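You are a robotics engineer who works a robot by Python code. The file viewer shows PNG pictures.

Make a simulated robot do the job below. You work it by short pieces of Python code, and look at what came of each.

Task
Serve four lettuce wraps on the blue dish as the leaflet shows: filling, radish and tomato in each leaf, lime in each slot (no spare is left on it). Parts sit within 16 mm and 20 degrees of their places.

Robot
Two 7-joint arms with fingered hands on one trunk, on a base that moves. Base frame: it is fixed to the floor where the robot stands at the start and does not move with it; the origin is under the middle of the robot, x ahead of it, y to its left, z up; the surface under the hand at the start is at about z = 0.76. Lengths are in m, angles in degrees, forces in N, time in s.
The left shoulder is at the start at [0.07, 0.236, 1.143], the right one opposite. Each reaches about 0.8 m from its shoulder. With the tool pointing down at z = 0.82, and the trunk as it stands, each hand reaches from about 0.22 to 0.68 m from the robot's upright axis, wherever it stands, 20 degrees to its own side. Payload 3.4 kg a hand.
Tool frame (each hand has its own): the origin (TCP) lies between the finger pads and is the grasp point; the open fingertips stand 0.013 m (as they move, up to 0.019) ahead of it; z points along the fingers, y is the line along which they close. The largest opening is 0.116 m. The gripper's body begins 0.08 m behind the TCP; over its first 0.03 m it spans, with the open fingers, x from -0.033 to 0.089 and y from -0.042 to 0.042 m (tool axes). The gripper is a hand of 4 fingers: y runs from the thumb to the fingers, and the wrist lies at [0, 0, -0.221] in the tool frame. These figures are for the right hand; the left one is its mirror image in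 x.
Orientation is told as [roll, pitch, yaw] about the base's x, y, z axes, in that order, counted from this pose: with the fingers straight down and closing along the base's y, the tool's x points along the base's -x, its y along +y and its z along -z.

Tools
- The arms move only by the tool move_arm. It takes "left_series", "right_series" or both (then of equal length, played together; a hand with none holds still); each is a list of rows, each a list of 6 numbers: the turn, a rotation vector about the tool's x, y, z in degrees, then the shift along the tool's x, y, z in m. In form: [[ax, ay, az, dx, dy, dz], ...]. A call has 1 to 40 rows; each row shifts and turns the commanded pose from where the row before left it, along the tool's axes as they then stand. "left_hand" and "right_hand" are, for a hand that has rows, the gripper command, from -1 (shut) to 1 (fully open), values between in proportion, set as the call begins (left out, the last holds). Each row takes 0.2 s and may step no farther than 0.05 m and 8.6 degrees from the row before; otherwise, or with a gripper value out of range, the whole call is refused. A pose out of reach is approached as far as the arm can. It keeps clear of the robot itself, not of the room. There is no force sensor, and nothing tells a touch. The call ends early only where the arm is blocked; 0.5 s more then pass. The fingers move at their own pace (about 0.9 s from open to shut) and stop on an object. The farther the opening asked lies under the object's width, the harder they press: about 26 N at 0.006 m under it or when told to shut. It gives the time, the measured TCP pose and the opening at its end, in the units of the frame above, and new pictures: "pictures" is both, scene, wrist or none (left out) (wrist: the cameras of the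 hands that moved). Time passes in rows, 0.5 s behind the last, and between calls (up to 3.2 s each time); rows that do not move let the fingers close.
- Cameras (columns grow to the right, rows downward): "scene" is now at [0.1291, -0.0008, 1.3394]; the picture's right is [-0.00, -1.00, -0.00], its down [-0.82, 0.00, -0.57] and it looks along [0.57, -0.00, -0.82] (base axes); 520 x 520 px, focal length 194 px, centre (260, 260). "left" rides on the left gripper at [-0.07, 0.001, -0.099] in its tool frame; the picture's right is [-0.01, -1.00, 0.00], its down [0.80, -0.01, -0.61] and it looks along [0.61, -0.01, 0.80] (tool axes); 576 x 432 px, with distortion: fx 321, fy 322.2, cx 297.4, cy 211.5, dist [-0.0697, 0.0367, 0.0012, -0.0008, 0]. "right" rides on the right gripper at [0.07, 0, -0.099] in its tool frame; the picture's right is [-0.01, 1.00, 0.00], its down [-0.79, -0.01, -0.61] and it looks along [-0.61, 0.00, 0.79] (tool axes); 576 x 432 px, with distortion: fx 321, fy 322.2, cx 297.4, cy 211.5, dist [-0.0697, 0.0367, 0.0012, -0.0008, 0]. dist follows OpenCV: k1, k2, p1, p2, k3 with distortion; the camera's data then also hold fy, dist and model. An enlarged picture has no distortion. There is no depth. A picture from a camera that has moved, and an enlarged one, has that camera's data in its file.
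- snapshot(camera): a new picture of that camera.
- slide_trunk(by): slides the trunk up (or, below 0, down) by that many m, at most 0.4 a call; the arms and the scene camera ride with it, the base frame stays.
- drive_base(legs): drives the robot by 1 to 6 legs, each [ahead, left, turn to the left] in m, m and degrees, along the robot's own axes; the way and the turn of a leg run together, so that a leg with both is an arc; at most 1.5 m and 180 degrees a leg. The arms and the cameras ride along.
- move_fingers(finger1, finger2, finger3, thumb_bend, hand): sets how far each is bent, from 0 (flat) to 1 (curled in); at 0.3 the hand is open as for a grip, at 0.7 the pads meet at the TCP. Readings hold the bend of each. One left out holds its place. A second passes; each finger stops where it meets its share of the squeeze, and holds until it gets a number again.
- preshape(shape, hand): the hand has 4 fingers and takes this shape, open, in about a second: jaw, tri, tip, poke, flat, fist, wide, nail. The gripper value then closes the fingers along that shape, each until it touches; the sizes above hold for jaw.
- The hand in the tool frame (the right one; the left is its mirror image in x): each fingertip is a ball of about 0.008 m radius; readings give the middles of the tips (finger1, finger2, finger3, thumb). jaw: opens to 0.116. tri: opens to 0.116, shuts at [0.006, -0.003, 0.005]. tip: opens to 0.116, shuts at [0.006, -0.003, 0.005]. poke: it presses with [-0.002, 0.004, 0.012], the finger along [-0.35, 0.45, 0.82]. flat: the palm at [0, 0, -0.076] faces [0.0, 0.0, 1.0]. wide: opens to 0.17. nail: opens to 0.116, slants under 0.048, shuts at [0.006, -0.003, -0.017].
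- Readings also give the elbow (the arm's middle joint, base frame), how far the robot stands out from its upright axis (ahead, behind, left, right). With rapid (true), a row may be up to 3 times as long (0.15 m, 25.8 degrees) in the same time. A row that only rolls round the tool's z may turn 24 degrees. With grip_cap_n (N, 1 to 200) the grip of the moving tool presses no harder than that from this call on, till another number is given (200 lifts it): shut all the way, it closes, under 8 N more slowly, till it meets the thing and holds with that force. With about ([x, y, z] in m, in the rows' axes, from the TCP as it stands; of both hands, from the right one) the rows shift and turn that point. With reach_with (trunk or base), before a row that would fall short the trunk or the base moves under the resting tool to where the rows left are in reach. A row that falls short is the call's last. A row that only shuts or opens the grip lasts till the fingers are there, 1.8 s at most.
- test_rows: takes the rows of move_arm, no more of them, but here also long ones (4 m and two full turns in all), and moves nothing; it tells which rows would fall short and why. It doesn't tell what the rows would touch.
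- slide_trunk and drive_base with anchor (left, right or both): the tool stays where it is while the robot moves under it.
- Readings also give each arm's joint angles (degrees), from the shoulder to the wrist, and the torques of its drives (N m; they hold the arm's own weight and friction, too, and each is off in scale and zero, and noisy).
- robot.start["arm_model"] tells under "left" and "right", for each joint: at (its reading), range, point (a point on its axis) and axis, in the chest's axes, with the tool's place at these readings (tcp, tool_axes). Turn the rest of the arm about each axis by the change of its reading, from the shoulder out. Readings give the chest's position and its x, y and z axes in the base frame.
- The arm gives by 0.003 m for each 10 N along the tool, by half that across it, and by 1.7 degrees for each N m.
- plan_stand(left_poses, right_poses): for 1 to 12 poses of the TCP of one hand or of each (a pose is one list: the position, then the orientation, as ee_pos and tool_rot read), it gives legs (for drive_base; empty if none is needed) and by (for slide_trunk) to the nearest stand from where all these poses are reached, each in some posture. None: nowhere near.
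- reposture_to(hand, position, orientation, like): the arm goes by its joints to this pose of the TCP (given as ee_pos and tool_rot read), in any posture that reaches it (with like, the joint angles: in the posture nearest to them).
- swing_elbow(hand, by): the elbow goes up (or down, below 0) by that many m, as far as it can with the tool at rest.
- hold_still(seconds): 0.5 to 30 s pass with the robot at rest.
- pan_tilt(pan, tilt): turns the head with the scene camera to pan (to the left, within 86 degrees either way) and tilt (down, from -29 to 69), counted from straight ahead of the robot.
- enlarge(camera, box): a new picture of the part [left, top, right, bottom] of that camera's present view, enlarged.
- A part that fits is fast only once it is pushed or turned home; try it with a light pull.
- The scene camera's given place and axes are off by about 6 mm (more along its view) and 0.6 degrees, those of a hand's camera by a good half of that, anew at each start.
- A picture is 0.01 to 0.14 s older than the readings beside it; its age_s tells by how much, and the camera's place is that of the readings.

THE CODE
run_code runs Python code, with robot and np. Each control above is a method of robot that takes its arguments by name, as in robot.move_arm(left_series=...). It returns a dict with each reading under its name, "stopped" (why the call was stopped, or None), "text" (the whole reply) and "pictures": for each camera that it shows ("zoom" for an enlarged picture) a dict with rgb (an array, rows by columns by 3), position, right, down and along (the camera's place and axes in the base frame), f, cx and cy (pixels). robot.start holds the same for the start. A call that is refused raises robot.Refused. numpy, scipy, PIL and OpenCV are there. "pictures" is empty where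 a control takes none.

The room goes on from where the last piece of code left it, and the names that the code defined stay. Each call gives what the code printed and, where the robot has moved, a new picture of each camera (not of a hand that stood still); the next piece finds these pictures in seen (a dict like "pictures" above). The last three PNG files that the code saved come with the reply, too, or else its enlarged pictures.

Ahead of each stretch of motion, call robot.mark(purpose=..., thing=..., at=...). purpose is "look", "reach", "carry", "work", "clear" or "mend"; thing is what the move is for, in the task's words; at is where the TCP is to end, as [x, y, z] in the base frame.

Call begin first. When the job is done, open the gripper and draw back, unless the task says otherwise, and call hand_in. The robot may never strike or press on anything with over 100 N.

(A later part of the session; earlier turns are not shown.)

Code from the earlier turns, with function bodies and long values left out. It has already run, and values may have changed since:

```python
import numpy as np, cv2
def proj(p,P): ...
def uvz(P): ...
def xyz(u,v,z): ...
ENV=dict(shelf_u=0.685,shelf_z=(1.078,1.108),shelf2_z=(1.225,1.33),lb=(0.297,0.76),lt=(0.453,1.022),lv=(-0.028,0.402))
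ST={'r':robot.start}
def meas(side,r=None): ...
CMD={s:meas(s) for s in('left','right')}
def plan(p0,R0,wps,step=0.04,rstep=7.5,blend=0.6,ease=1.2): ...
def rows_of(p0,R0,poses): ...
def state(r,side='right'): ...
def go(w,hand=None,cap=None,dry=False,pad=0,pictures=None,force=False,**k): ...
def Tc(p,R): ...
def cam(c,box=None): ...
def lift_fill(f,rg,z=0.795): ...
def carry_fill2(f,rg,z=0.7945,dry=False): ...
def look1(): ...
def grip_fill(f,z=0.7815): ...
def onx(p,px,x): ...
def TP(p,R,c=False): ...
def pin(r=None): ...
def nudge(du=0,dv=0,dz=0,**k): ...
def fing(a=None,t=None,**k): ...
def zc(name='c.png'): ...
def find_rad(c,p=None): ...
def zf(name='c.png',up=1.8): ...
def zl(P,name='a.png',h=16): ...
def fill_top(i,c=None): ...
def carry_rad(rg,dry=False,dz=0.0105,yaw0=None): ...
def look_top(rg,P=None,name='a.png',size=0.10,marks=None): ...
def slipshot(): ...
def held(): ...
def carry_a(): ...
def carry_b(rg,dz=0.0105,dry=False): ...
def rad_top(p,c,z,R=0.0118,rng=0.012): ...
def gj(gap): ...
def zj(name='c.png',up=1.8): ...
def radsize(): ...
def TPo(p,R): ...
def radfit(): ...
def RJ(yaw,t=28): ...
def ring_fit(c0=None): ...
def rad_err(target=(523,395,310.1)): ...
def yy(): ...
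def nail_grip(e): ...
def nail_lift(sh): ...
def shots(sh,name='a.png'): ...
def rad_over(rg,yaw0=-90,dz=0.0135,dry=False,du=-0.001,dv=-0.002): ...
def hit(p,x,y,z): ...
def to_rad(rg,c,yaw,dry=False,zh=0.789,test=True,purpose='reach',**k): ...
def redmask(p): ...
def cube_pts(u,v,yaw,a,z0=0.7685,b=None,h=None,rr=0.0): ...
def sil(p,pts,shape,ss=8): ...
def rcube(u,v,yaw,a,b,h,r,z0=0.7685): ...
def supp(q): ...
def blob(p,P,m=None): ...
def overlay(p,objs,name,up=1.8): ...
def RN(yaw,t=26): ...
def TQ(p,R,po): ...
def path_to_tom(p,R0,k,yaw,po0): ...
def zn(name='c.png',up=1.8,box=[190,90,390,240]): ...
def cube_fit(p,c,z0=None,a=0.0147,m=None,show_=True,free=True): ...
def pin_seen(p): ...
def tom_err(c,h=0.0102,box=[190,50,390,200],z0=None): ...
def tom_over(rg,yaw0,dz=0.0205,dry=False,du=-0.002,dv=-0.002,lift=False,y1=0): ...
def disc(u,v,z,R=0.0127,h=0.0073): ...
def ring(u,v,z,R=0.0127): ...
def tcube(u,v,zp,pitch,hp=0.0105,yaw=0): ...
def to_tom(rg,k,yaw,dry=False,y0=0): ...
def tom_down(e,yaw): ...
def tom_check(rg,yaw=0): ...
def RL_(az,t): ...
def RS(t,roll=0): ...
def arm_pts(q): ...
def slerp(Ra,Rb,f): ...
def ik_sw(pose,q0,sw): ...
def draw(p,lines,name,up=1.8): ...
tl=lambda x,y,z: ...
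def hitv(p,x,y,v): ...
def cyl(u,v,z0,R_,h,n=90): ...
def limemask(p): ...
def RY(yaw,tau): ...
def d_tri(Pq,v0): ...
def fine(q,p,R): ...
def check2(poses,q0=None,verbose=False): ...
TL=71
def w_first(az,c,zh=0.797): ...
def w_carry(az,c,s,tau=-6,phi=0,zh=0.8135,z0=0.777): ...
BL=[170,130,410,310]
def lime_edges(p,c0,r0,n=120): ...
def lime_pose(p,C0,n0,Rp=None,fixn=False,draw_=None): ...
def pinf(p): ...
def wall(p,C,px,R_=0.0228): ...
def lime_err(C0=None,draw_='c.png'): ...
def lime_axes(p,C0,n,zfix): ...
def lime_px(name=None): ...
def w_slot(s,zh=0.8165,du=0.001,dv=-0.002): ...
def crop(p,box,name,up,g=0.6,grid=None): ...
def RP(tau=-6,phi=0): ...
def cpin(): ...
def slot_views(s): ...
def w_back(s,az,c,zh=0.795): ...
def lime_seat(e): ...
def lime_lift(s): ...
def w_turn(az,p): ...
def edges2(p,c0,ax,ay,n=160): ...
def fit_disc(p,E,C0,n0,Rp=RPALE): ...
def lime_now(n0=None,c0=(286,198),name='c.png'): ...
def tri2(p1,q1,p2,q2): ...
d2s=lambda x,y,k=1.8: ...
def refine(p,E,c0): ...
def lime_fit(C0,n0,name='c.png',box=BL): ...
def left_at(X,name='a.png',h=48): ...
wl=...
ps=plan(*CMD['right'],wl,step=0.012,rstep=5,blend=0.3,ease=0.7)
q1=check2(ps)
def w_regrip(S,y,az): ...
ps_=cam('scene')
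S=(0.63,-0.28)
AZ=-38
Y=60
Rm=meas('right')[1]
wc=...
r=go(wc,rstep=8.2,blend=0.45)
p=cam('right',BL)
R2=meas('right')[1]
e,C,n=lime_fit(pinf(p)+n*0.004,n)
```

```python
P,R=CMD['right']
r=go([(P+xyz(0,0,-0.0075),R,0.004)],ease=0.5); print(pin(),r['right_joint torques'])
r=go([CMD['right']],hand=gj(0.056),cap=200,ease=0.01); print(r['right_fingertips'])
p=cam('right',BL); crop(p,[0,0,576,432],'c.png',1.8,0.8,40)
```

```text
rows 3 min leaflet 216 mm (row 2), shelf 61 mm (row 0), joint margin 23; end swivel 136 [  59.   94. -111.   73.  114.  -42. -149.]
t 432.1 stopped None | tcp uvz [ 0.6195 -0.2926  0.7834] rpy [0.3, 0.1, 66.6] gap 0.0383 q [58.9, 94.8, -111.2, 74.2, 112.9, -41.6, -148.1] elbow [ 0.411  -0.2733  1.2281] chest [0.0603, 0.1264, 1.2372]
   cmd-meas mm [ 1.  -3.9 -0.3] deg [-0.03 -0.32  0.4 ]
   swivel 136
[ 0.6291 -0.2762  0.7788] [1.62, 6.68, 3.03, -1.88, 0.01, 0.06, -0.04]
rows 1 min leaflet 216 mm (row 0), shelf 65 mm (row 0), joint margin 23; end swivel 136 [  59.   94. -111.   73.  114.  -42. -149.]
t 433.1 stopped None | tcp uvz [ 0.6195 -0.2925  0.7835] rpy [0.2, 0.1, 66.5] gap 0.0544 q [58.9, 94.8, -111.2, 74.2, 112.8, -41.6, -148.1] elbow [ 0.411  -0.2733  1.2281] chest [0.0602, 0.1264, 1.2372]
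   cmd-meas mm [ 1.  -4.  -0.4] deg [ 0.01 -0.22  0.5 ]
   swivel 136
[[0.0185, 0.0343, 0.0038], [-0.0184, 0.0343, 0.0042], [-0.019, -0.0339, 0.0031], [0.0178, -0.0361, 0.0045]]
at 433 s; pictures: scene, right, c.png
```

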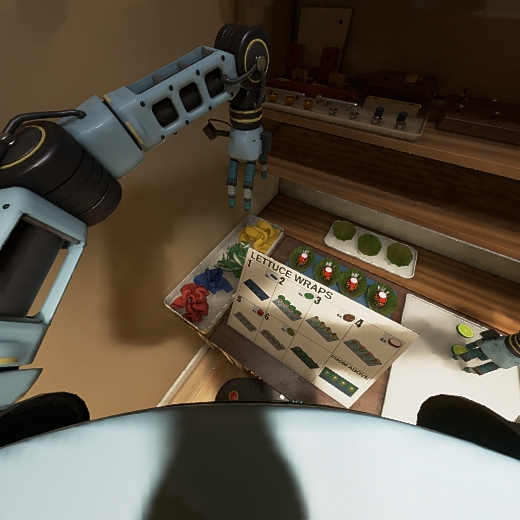

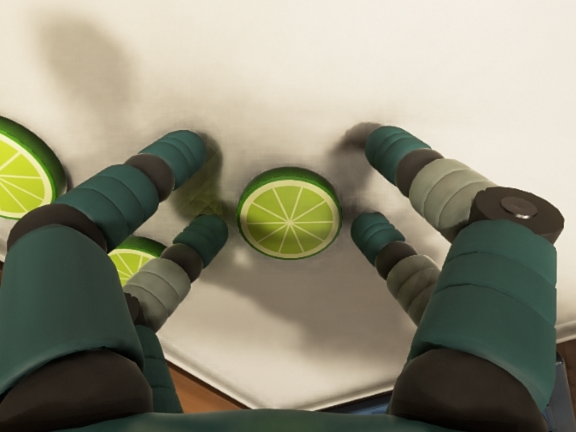

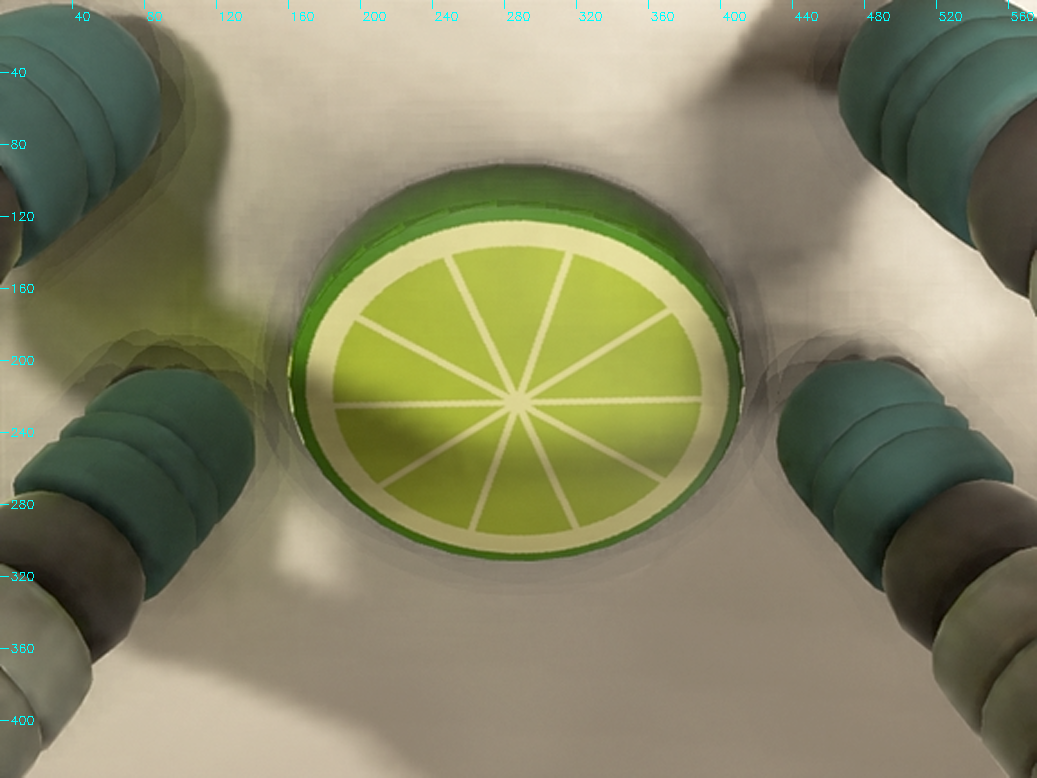

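```python
X=hit(p,287,223,0.776); print(X)
e,C=lime_err(xyz(*X)); c=uvz(C)[:2]+np.array([0.002,0.0]); print(c)
w=w_regrip(c,Y,AZ); w[0]=(*TP((*cpin()[:2],0.797),slerp(RY(Y,0),RY(AZ+180,TL),0.02)),0.015)
check2(plan(*CMD['right'],w,rstep=8.2,blend=0.45))
robot.mark(purpose='mend',thing='lime slice, new grip on the tray',at=list(TP((*c,0.775),RY(AZ+180,TL))[0]))
r=go(w,hand=gj(0.054),rstep=8.2,blend=0.45); print(pin(),r['right_fingertips'])
e,C=lime_err(xyz(c[0]-0.003,c[1]+0.001,0.775))
```

```text
[ 0.6264 -0.2785  0.776 ]
lime top [ 0.6262 -0.2787  0.7764] n [ 0.0006 -0.0086  1.    ] (106, 0.024) top - pin mm [-0.5 -0.8 -4. ]
[ 0.6282 -0.2787]
rows 16 leaflet 95(r14) brace 145(r14) floor 20(r15) shelf 42 margin 24 maxdq 12 [  41.   80. -116.   98.   -8.  -84. -108.] sw 151
rows 16 min leaflet 102 mm (row 12), shelf 55 mm (row 1), joint margin 24; end swivel 151 [  41.   80. -116.   98.   -8.  -84. -108.]
t 436.8 stopped None | tcp uvz [ 0.63   -0.2781  0.8125] rpy [0.3, 70.8, 149.0] gap 0.0538 q [43.2, 79.9, -118.7, 98.4, -7.8, -83.9, -107.8] elbow [ 0.4357 -0.2396  1.1777] chest [0.0612, 0.1281, 1.2394]
   cmd-meas mm [ 0.6 -2.8 -1. ] deg [-0.02 -0.22  0.28]
   swivel 152
[ 0.6285 -0.2769  0.793 ] [[0.0194, 0.0358, 0.0039], [-0.0193, 0.0352, 0.0052], [-0.0199, -0.0352, 0.0055], [0.0179, -0.0354, 0.0053]]
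lime top [ 0.6251 -0.2769  0.7756] n [-0.0003  0.0005  1.    ] (120, 0.015) top - pin mm [ -0.5   0.6 -19. ]
at 437 s; pictures: scene, right, c.png
```

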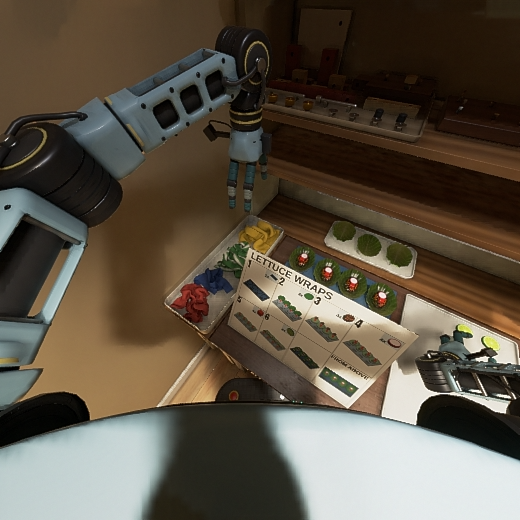

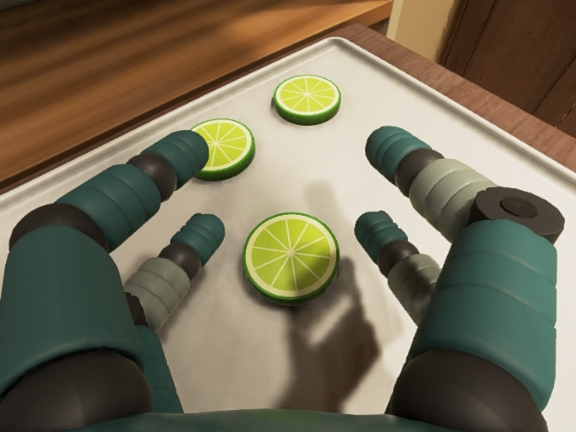

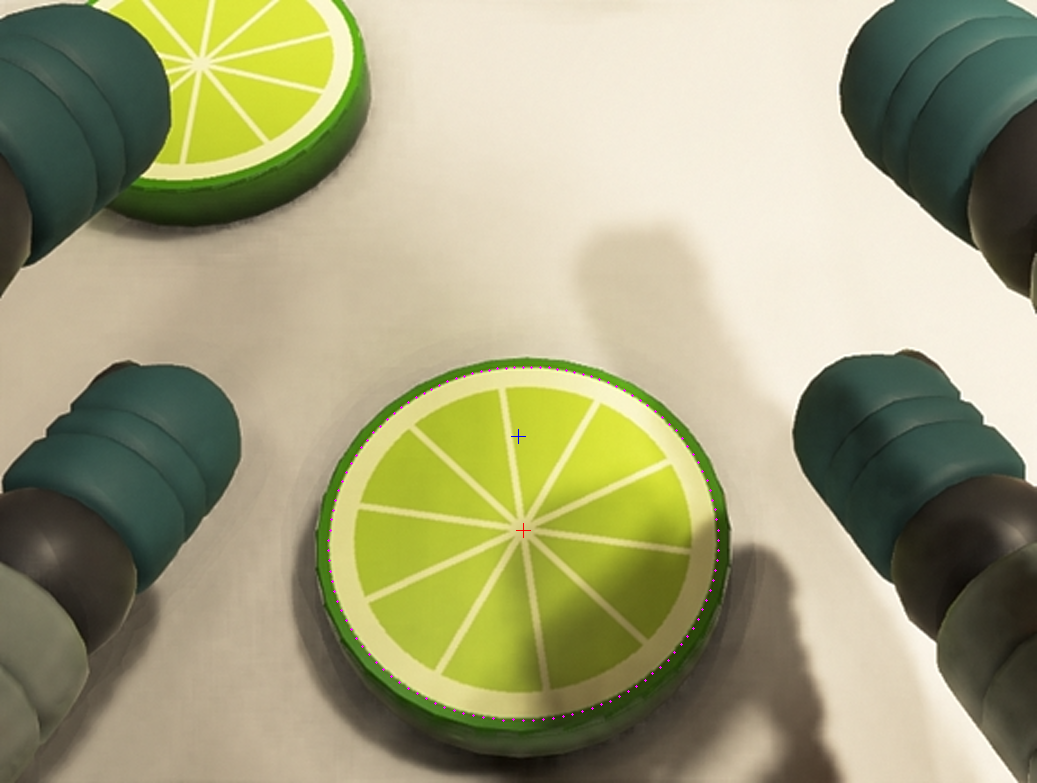

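```python
P,R=CMD['right']; print(ST['r']['right_joint torques'])
r=go([(P+e+xyz(0,0,0.0006),R,0.006)],ease=0.7); print(pin(),r['right_joint torques']); e,C=lime_err(C)
e,C=lime_seat(e)
```

```text
[2.22, 7.03, 1.42, -0.41, -0.33, -0.68, -0.08]
rows 4 min leaflet 108 mm (row 0), shelf 181 mm (row 0), joint margin 28; end swivel 155 [  41.   75. -119.   93.   -7.  -83. -105.]
t 438.0 stopped None | tcp uvz [ 0.6285 -0.2774  0.7929] rpy [0.4, 70.8, 149.1] gap 0.0538 q [43.2, 74.7, -121.8, 93.1, -5.9, -83.5, -104.4] elbow [ 0.446  -0.2288  1.1614] chest [0.0605, 0.1274, 1.241]
   cmd-meas mm [ 1.6 -3.   0.1] deg [ 0.01 -0.24  0.28]
   swivel 156
[ 0.627  -0.2762  0.7734] [2.32, 6.87, 1.24, -0.21, -0.1, -0.51, -0.08]
lime top [ 0.626  -0.2776  0.7757] n [0.0027 0.0005 1.    ] (120, 0.016) top - pin mm [ 0.6 -0.6  1. ]
rows 2 min leaflet 110 mm (row 0), shelf 193 mm (row 1), joint margin 25; end swivel 156 [  43.   74. -122.   92.   -6.  -83. -104.]
t 438.5 stopped None | tcp uvz [ 0.6284 -0.2777  0.7925] rpy [0.2, 70.8, 148.9] gap 0.0538 q [43.1, 74.6, -121.7, 92.9, -5.8, -83.3, -104.3] elbow [ 0.4472 -0.226   1.1598] chest [0.06, 0.1277, 1.241]
   cmd-meas mm [ 1.7 -2.7 -1.4] deg [-0.05 -0.21  0.29]
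   swivel 156
[ 0.6269 -0.2765  0.773 ] [1.89, 6.18, 0.92, 0.06, 0.12, -0.32, -0.1]
lime top [ 0.626  -0.2776  0.7757] n [0.0022 0.0011 1.    ] (120, 0.016) top - pin mm [ 0.7 -0.2  1.3]
at 439 s; pictures: scene, right, c.png
```

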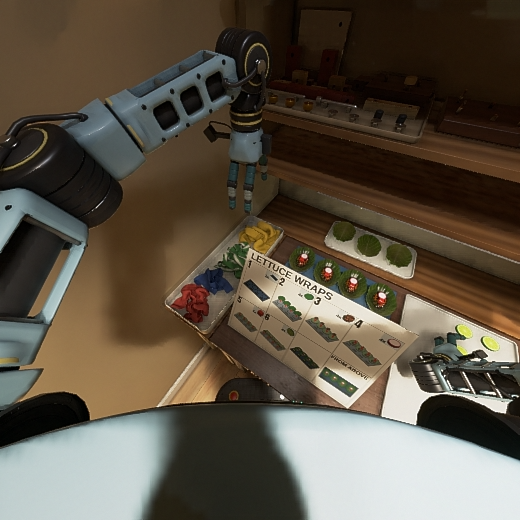

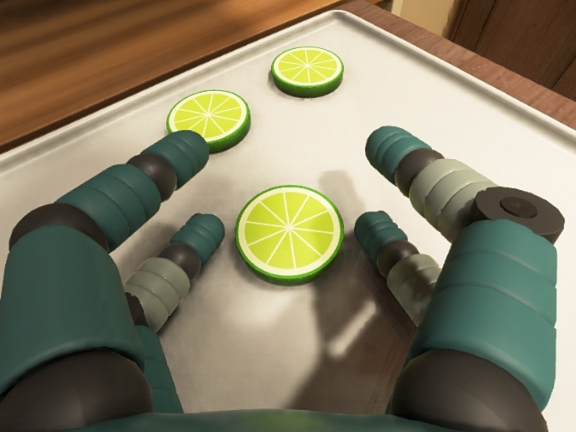

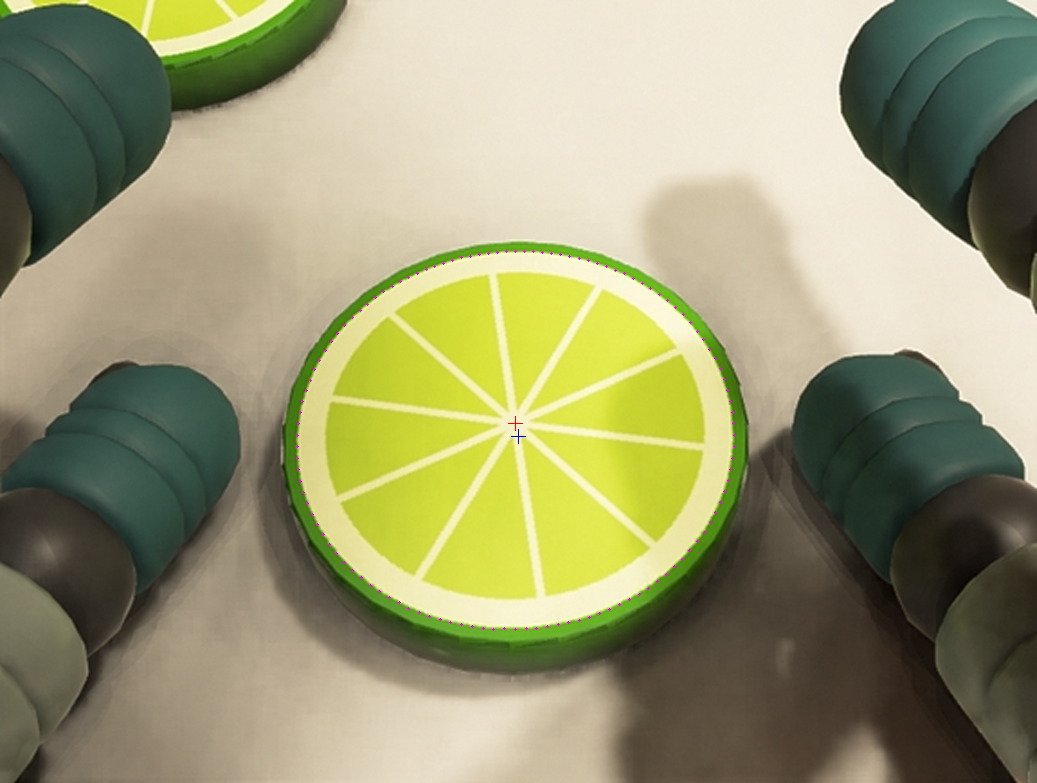

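```python
P,R=CMD['right']
r=go([(P+xyz(0,0,-0.0009),R)],hand=gj(0.0465),cap=200,ease=0.01); print(pin(),r['right_joint torques'],r['right_fingertips']); lime_px('c.png'); e,C=lime_err(C)
```

```text
rows 1 min leaflet 110 mm (row 0), shelf 193 mm (row 0), joint margin 25; end swivel 156 [  43.   74. -122.   91.   -6.  -83. -104.]
t 439.6 stopped None | tcp uvz [ 0.6276 -0.2788  0.7927] rpy [0.3, 70.9, 148.9] gap 0.0454 q [42.9, 74.4, -121.7, 92.6, -5.8, -83.3, -104.1] elbow [ 0.4452 -0.2276  1.1604] chest [0.06, 0.1293, 1.2423]
   cmd-meas mm [ 2.5 -1.6 -2.5] deg [ 0.03 -0.14  0.38]
   swivel 156
[ 0.6261 -0.2776  0.7732] [2.18, 5.96, 0.85, 0.14, 0.1, 0.45, -0.07] [[0.019, 0.0308, 0.0044], [-0.0188, 0.0308, 0.0053], [-0.0193, -0.0302, 0.0061], [0.0183, -0.0309, 0.0039]]
t 439.6 ellipse c (285.6,239.4) axes 208.3 237.4 ang 84.6 hub (286.0,230.1) n119
lime top [ 0.6263 -0.2769  0.7721] n [-0.0274  0.0282  0.9992] (120, 0.016) top - pin mm [ 2.5 -1.5 -1.1]
at 440 s; pictures: scene, right, c.png
```

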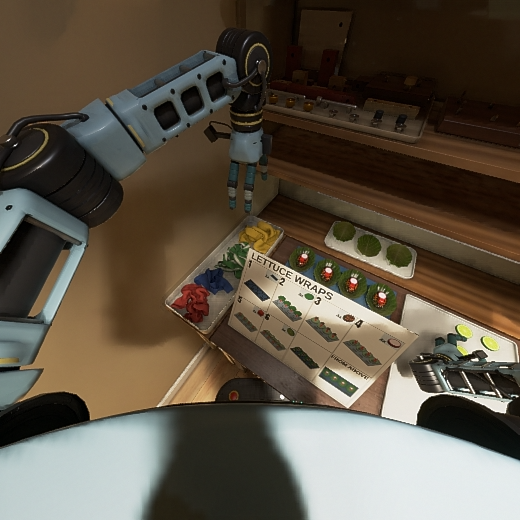

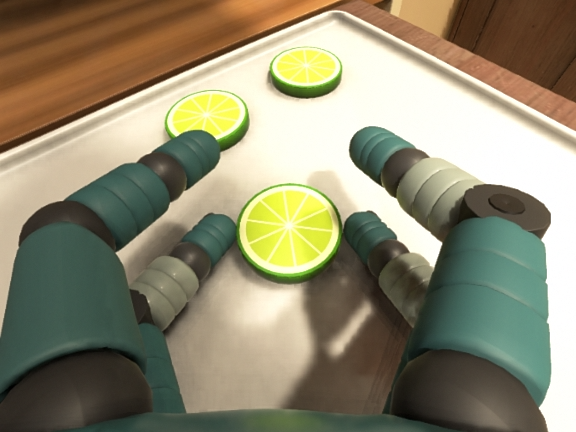

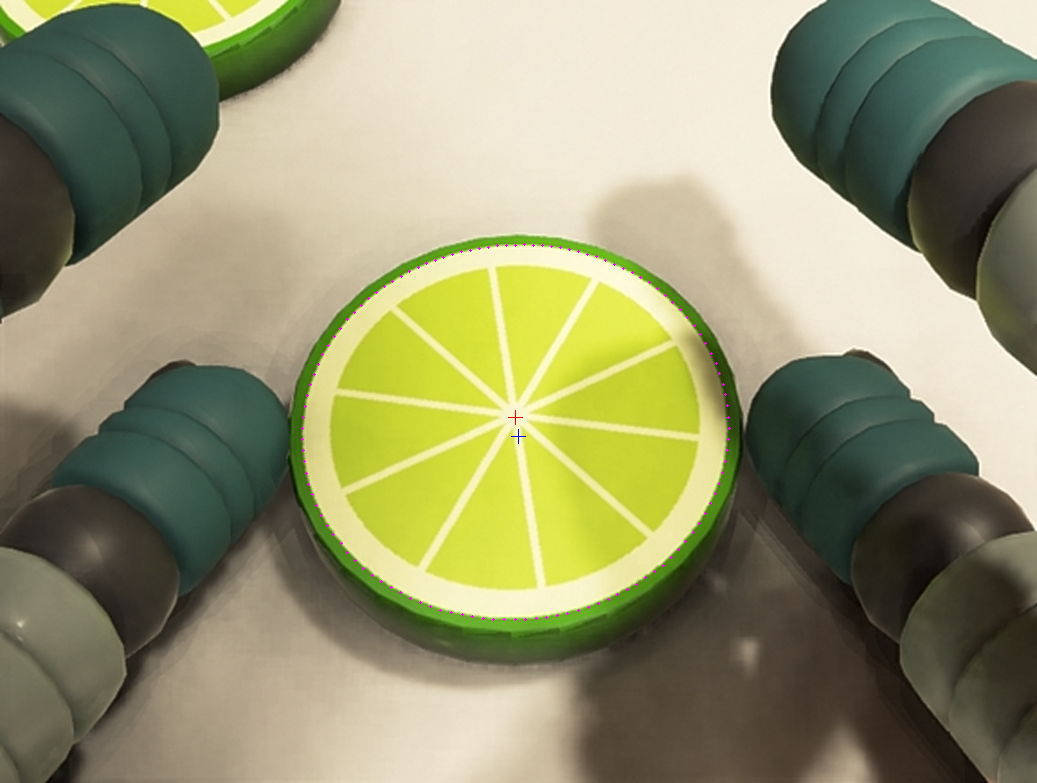

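```python
lime_lift(3);
```

```text
rows 6 min leaflet 107 mm (row 5), shelf 181 mm (row 5), joint margin 25; end swivel 154 [  44.   78. -121.   96.   -7.  -83. -106.]
t 441.6 stopped None | tcp uvz [ 0.6286 -0.2792  0.8084] rpy [0.5, 70.6, 149.2] gap 0.0366 q [44.5, 78.3, -121.1, 97.0, -7.0, -83.8, -106.7] elbow [ 0.4393 -0.2397  1.1741] chest [0.0605, 0.1277, 1.2418]
   cmd-meas mm [ 1.5 -1.2 -0.2] deg [-0.06 -0.43  0.27]
   swivel 153
[ 0.627 -0.278  0.789] [[0.0189, 0.027, 0.005], [-0.0193, 0.0279, 0.0049], [-0.0187, -0.0287, 0.0057], [0.0183, -0.027, 0.005]]
t 441.6 ellipse c (285.4,237.4) axes 205.9 235.2 ang 83.9 hub (281.4,228.3) n118
at 442 s; pictures: scene, right, c.png
```

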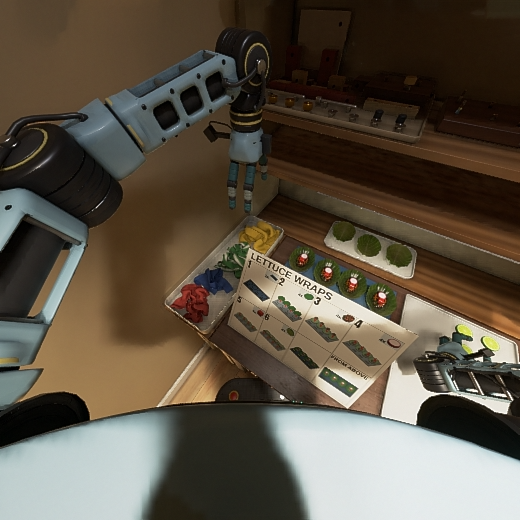

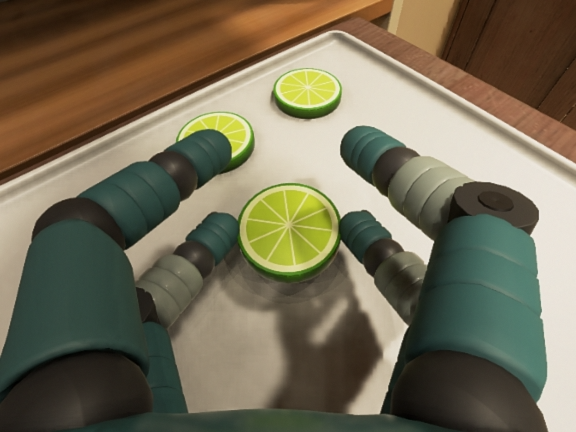

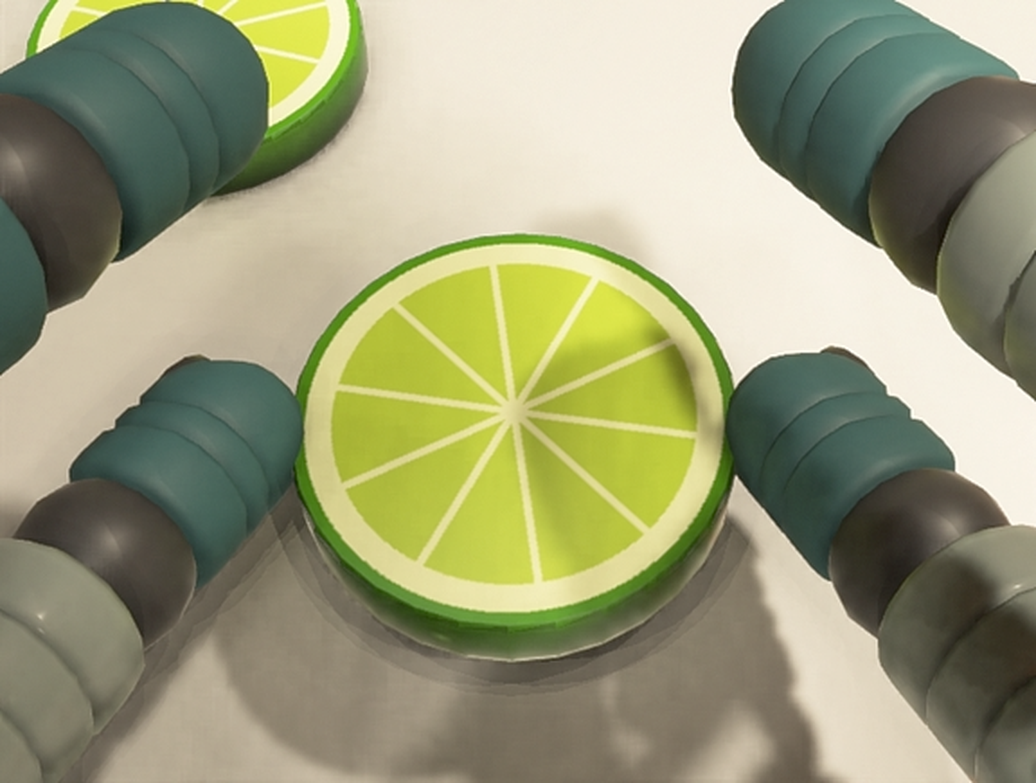

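```python
w=w_turn(AZ,cpin()); check2(plan(*CMD['right'],w,rstep=8.2,blend=0.45))
print(CMD.keys(), uvz(cam('left')['position']))
poses=plan(*CMD['right'],w,rstep=8.2,blend=0.45); rows=rows_of(*CMD['right'],poses)
Pl,Rl=CMD['left'] if 'left' in CMD else meas('left'); N=len(rows); s_=0.5-0.5*np.cos(np.pi*np.arange(1,N+1)/N)
lp=[(Pl+xyz(-0.035,0,0)*x,Rl) for x in s_]; lrows=rows_of(Pl,Rl,lp)
print(robot.test_rows(right_series=rows,left_series=lrows)['text'][:300])
```

```text
rows 20 leaflet 56(r6) brace 115(r6) floor 25(r0) shelf 54 margin 27 maxdq 6 [  62.  100. -103.  110.   78.  -53.  -47.] sw 118
dict_keys(['left', 'right']) [0.5036 0.5009 1.246 ]
every row is in reach
left fingertips at the last pose, as now bent (base frame): [[0.363, 0.484, 1.143], [0.377, 0.449, 1.143], [0.499, 0.5, 1.143], [0.484, 0.535, 1.143]]
right fingertips at the last pose, as now bent (base frame): [[0.56, -0.05, 0.822], [0.598, -0.042, 0.822], [0.608, -0.098, 0.8
at 442 s; pictures: scene
```

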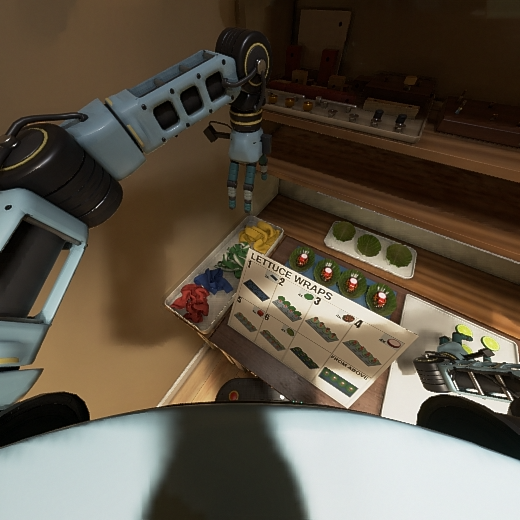

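```python
def w_carry(az,s,zh=0.8145,du=0.0005,dv=-0.002):
    return w_turn(az,cpin())+w_slot(s,zh=zh,du=du,dv=dv)
w=w_carry(AZ,3); poses=plan(*CMD['right'],w,rstep=8.2,blend=0.45,ease=1.5); check2(poses); rows=rows_of(*CMD['right'],poses)
N=len(rows); s_=0.5-0.5*np.cos(np.pi*np.minimum(np.arange(1,N+1)/(N-8),1))
lp=[(Pl+xyz(-0.035,0,0)*x,Rl) for x in s_]; lrows=rows_of(Pl,Rl,lp)
t=robot.test_rows(right_series=rows,left_series=lrows)['text'].split('\n')[0]; print(t,N)
assert 'every row' in t and N<=40
r0=ST['r']; r=robot.move_arm(right_series=rows,left_series=lrows); CMD['right']=poses[-1]; CMD['left']=lp[-1]; state(r); print(pin(),cpin(),r['right_fingertips'])
lime_px(); pL2,ph=slot_views(3)
```

```text
rows 30 leaflet 17(r29) brace 26(r23) floor 23(r0) shelf 53 margin 27 maxdq 8 [ 66.  48. -99. 104.  59. -70.   8.] sw 91
every row is in reach 30
t 448.3 stopped None | tcp uvz [0.5436 0.1873 0.8186] rpy [0.2, -6.6, 6.6] gap 0.0373 q [67.0, 48.2, -99.4, 105.2, 59.7, -69.8, 8.4] elbow [ 0.5152 -0.0907  1.1586] chest [0.0612, 0.1292, 1.2432]
   cmd-meas mm [ 0.2 -1.1 -1.8] deg [-0.15 -0.42  0.38]
[0.563  0.1871 0.8162] [0.5632 0.1862 0.8145] [[0.0189, 0.027, 0.005], [-0.0194, 0.0268, 0.0044], [-0.0186, -0.0286, 0.0051], [0.0183, -0.027, 0.005]]
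t 448.3 ellipse c (285.1,234.5) axes 207.7 229.8 ang 83.2 hub (284.6,225.5) n101
at 448 s; pictures: scene, right, left, a.png, b.png
```

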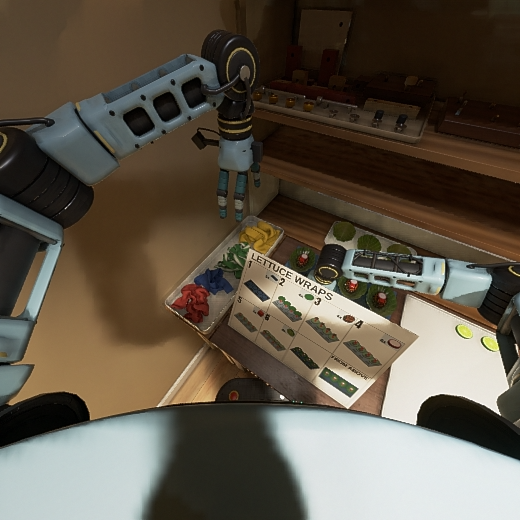

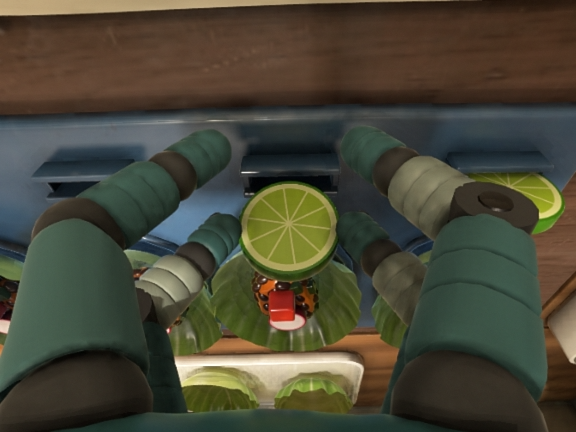

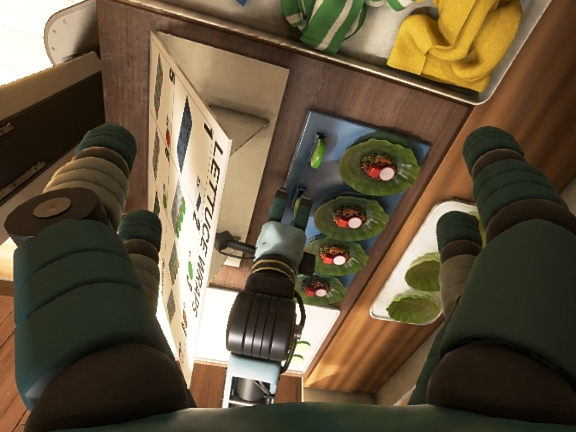

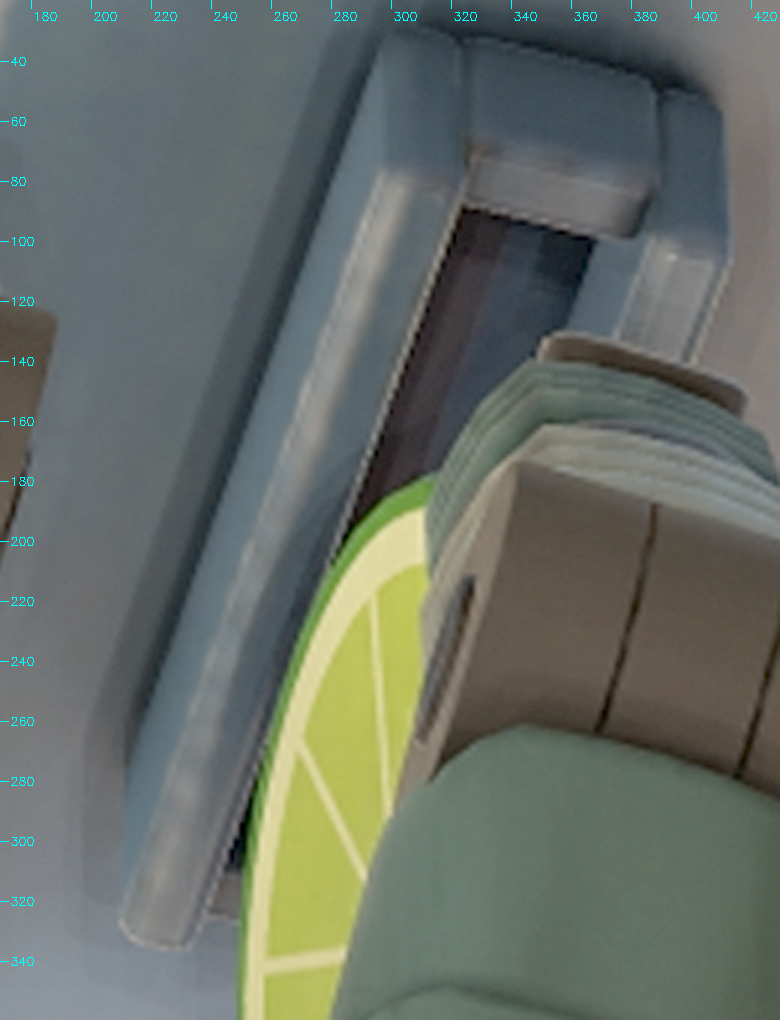

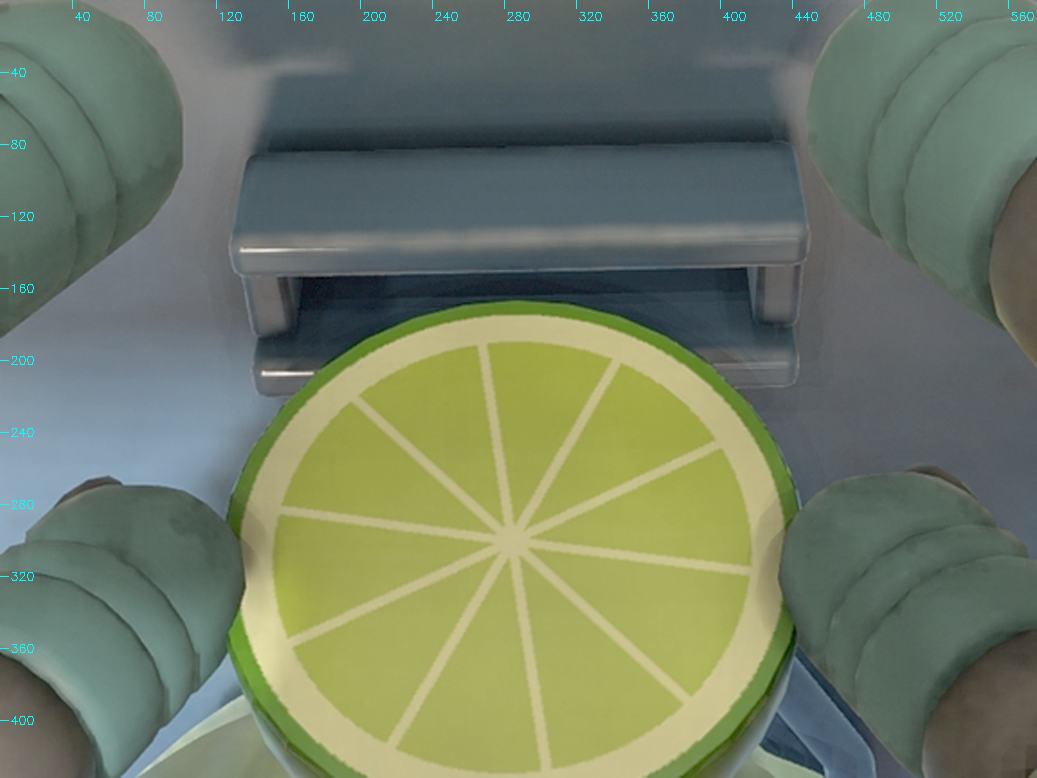

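```python
def tri_gap(pL2,ph,Lrail,Llime,Hrail,Hlime,zr=0.786):
    """displayed pixels: a.png (3x, origin 170,20), b.png (1.8x)"""
    A=lambda x,y:((x+0.5)/3-0.5+170,(y+0.5)/3-0.5+20)
    r1,r2=[hit(pL2,*A(*q),zr) for q in Lrail]; L=[hit(pL2,*A(*q),zr) for q in Llime]
    ur=lambda v: r1[0]+(r2[0]-r1[0])*(v-r1[1])/(r2[1]-r1[1])
    m1=min(l[0]-ur(l[1]) for l in L)*1e3-0.25; o=uvz(pL2['position']); s1=(r1[0]-o[0])/(o[2]-zr)
    h1=hit(ph,*d2s(*Hrail),zr); h2=hit(ph,*d2s(*Hlime),zr); o=uvz(ph['position']); s2=(h1[0]-o[0])/(o[2]-zr); m2=(h2[0]-h1[0])*1e3-0.74
    dz=(m2-m1)/(s2-s1); du=m1-s1*dz; print('m1 %.2f s1 %.3f m2 %.2f s2 %.3f -> du %.2f dz %.2f'%(m1,s1,m2,s2,du,dz),'rail',np.round(h1,4)); return du,dz
tri_gap(pL2,ph,[(445,250),(212,885)],[(312,620),(296,660),(280,705)],(515,270),(515,301))
crop(pL2,[230,170,330,300],'a.png',7.0,0.55,10)
```

```text
m1 -0.18 s1 0.199 m2 2.56 s2 0.765 -> du -1.15 dz 4.85 rail [0.5555 0.1874 0.786 ]
at 448 s; pictures: a.png
```

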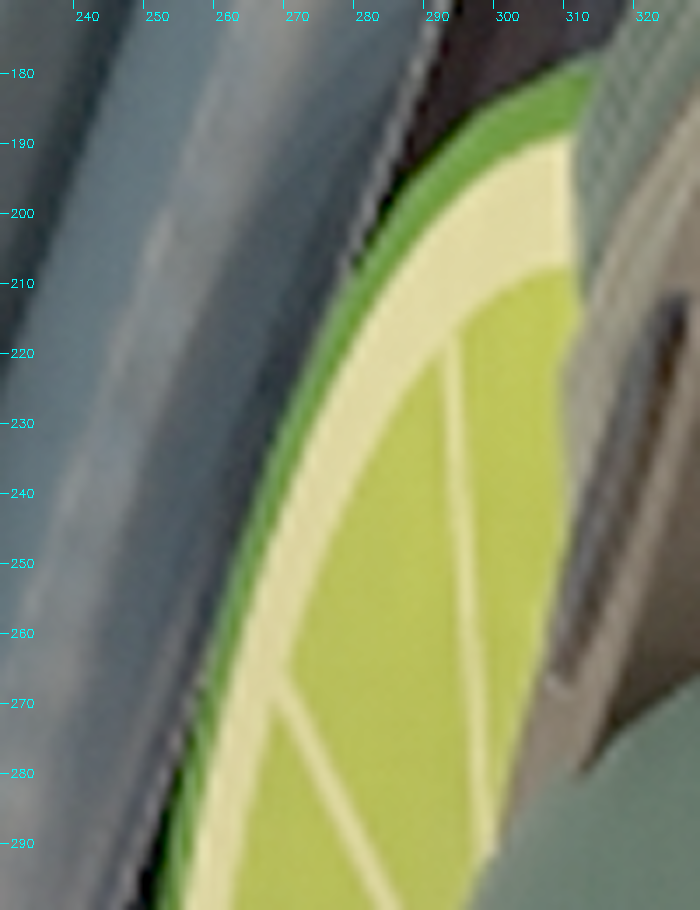

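```python
P,R=CMD['right']
r=go([(P+xyz(0.0011,0,-0.002),R,0.0012)],ease=0.3); print(pin(),cpin(),r['right_joint torques']); lime_px(); pL2,ph=slot_views(3)
```

```text
rows 3 min leaflet 25 mm (row 0), shelf 130 mm (row 2), joint margin 40; end swivel 92 [  67.   48. -100.  104.   59.  -69.    8.]
t 449.2 stopped None | tcp uvz [0.5458 0.1882 0.8153] rpy [0.1, -6.7, 6.6] gap 0.037 q [66.7, 48.1, -99.4, 104.5, 59.7, -69.4, 8.0] elbow [ 0.5162 -0.0939  1.156 ] chest [0.0612, 0.1293, 1.2432]
   cmd-meas mm [-0.9 -2.  -0.5] deg [-0.06 -0.31  0.39]
   swivel 92
[0.5652 0.1881 0.8129] [0.5643 0.1862 0.8125] [6.83, 0.84, 4.61, 0.97, -0.08, 0.07, -0.12]
t 449.2 ellipse c (285.2,234.8) axes 207.8 229.7 ang 82.9 hub (284.9,225.9) n98
at 449 s; pictures: scene, right, a.png, b.png
```

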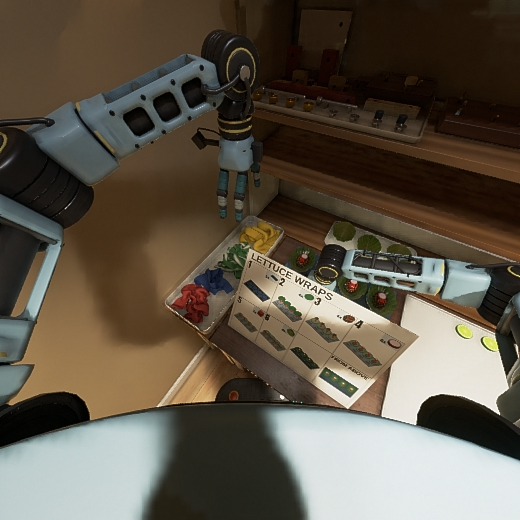

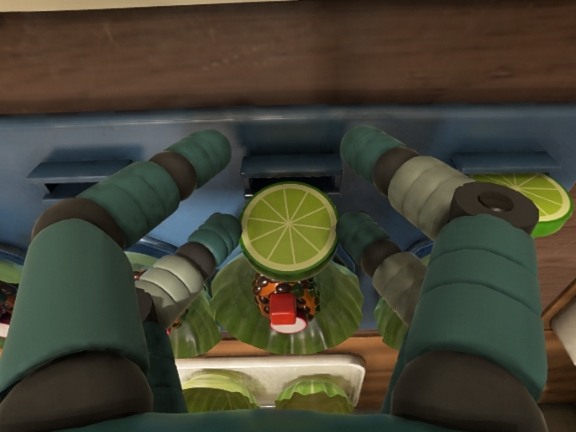

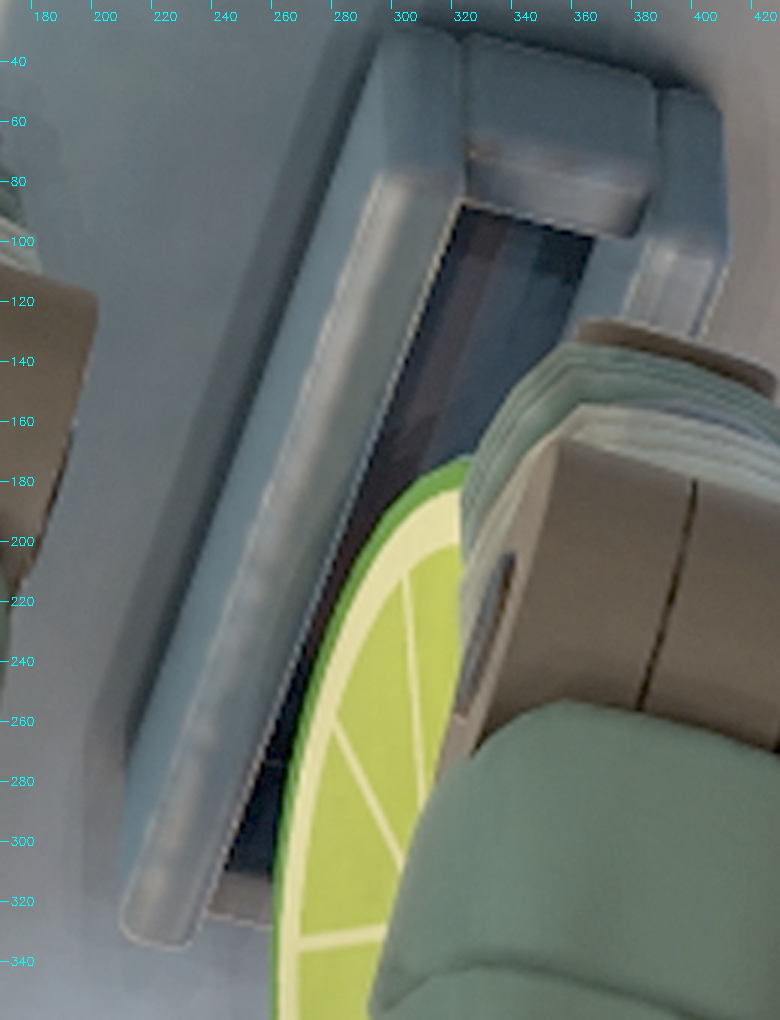

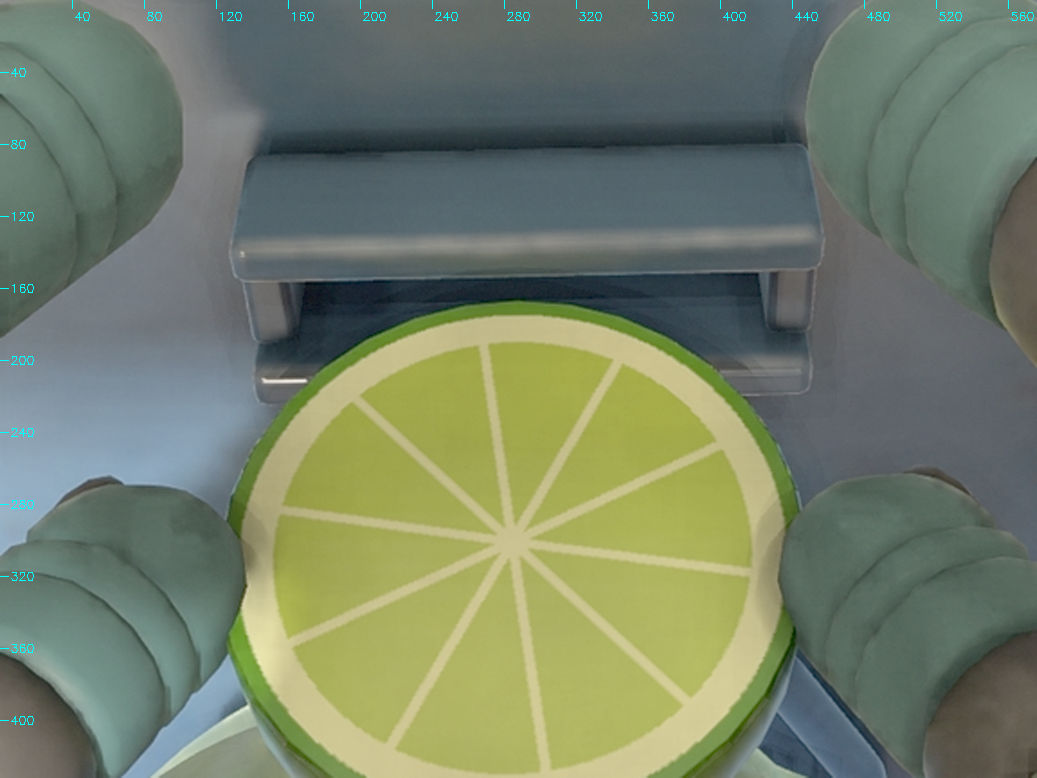

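```python
tri_gap(pL2,ph,[(445,250),(212,885)],[(340,600),(322,645),(307,690)],(515,275),(515,301));
```

```text
m1 0.78 s1 0.199 m2 1.97 s2 0.773 -> du 0.37 dz 2.07 rail [0.5572 0.1867 0.786 ]
at 449 s; pictures: none, as the robot has not moved
```

```python
P,R=CMD['right']
r=go([(P+xyz(0.0001,0,-0.004),R,0.0015)],ease=0.3); print(pin(),cpin(),r['right_joint torques']); lime_px(); pL2,ph=slot_views(3)
```

```text
rows 3 min leaflet 25 mm (row 2), shelf 130 mm (row 2), joint margin 40; end swivel 92 [  66.   47. -100.  103.   59.  -69.    8.]
t 450.2 stopped None | tcp uvz [0.5461 0.1887 0.8126] rpy [0.2, -6.7, 6.7] gap 0.037 q [66.4, 47.6, -99.5, 103.8, 59.5, -69.0, 7.9] elbow [ 0.5142 -0.0935  1.1552] chest [0.0612, 0.1292, 1.2432]
   cmd-meas mm [-1.1 -2.5 -1.8] deg [-0.16 -0.32  0.28]
   swivel 92
[0.5655 0.1886 0.8102] [0.5644 0.1862 0.8085] [6.91, 0.54, 4.73, 1.22, -0.14, 0.04, -0.07]
t 450.2 ellipse c (285.8,234.9) axes 207.9 229.6 ang 82.9 hub (285.3,226.4) n81
at 450 s; pictures: scene, right, a.png, b.png
```

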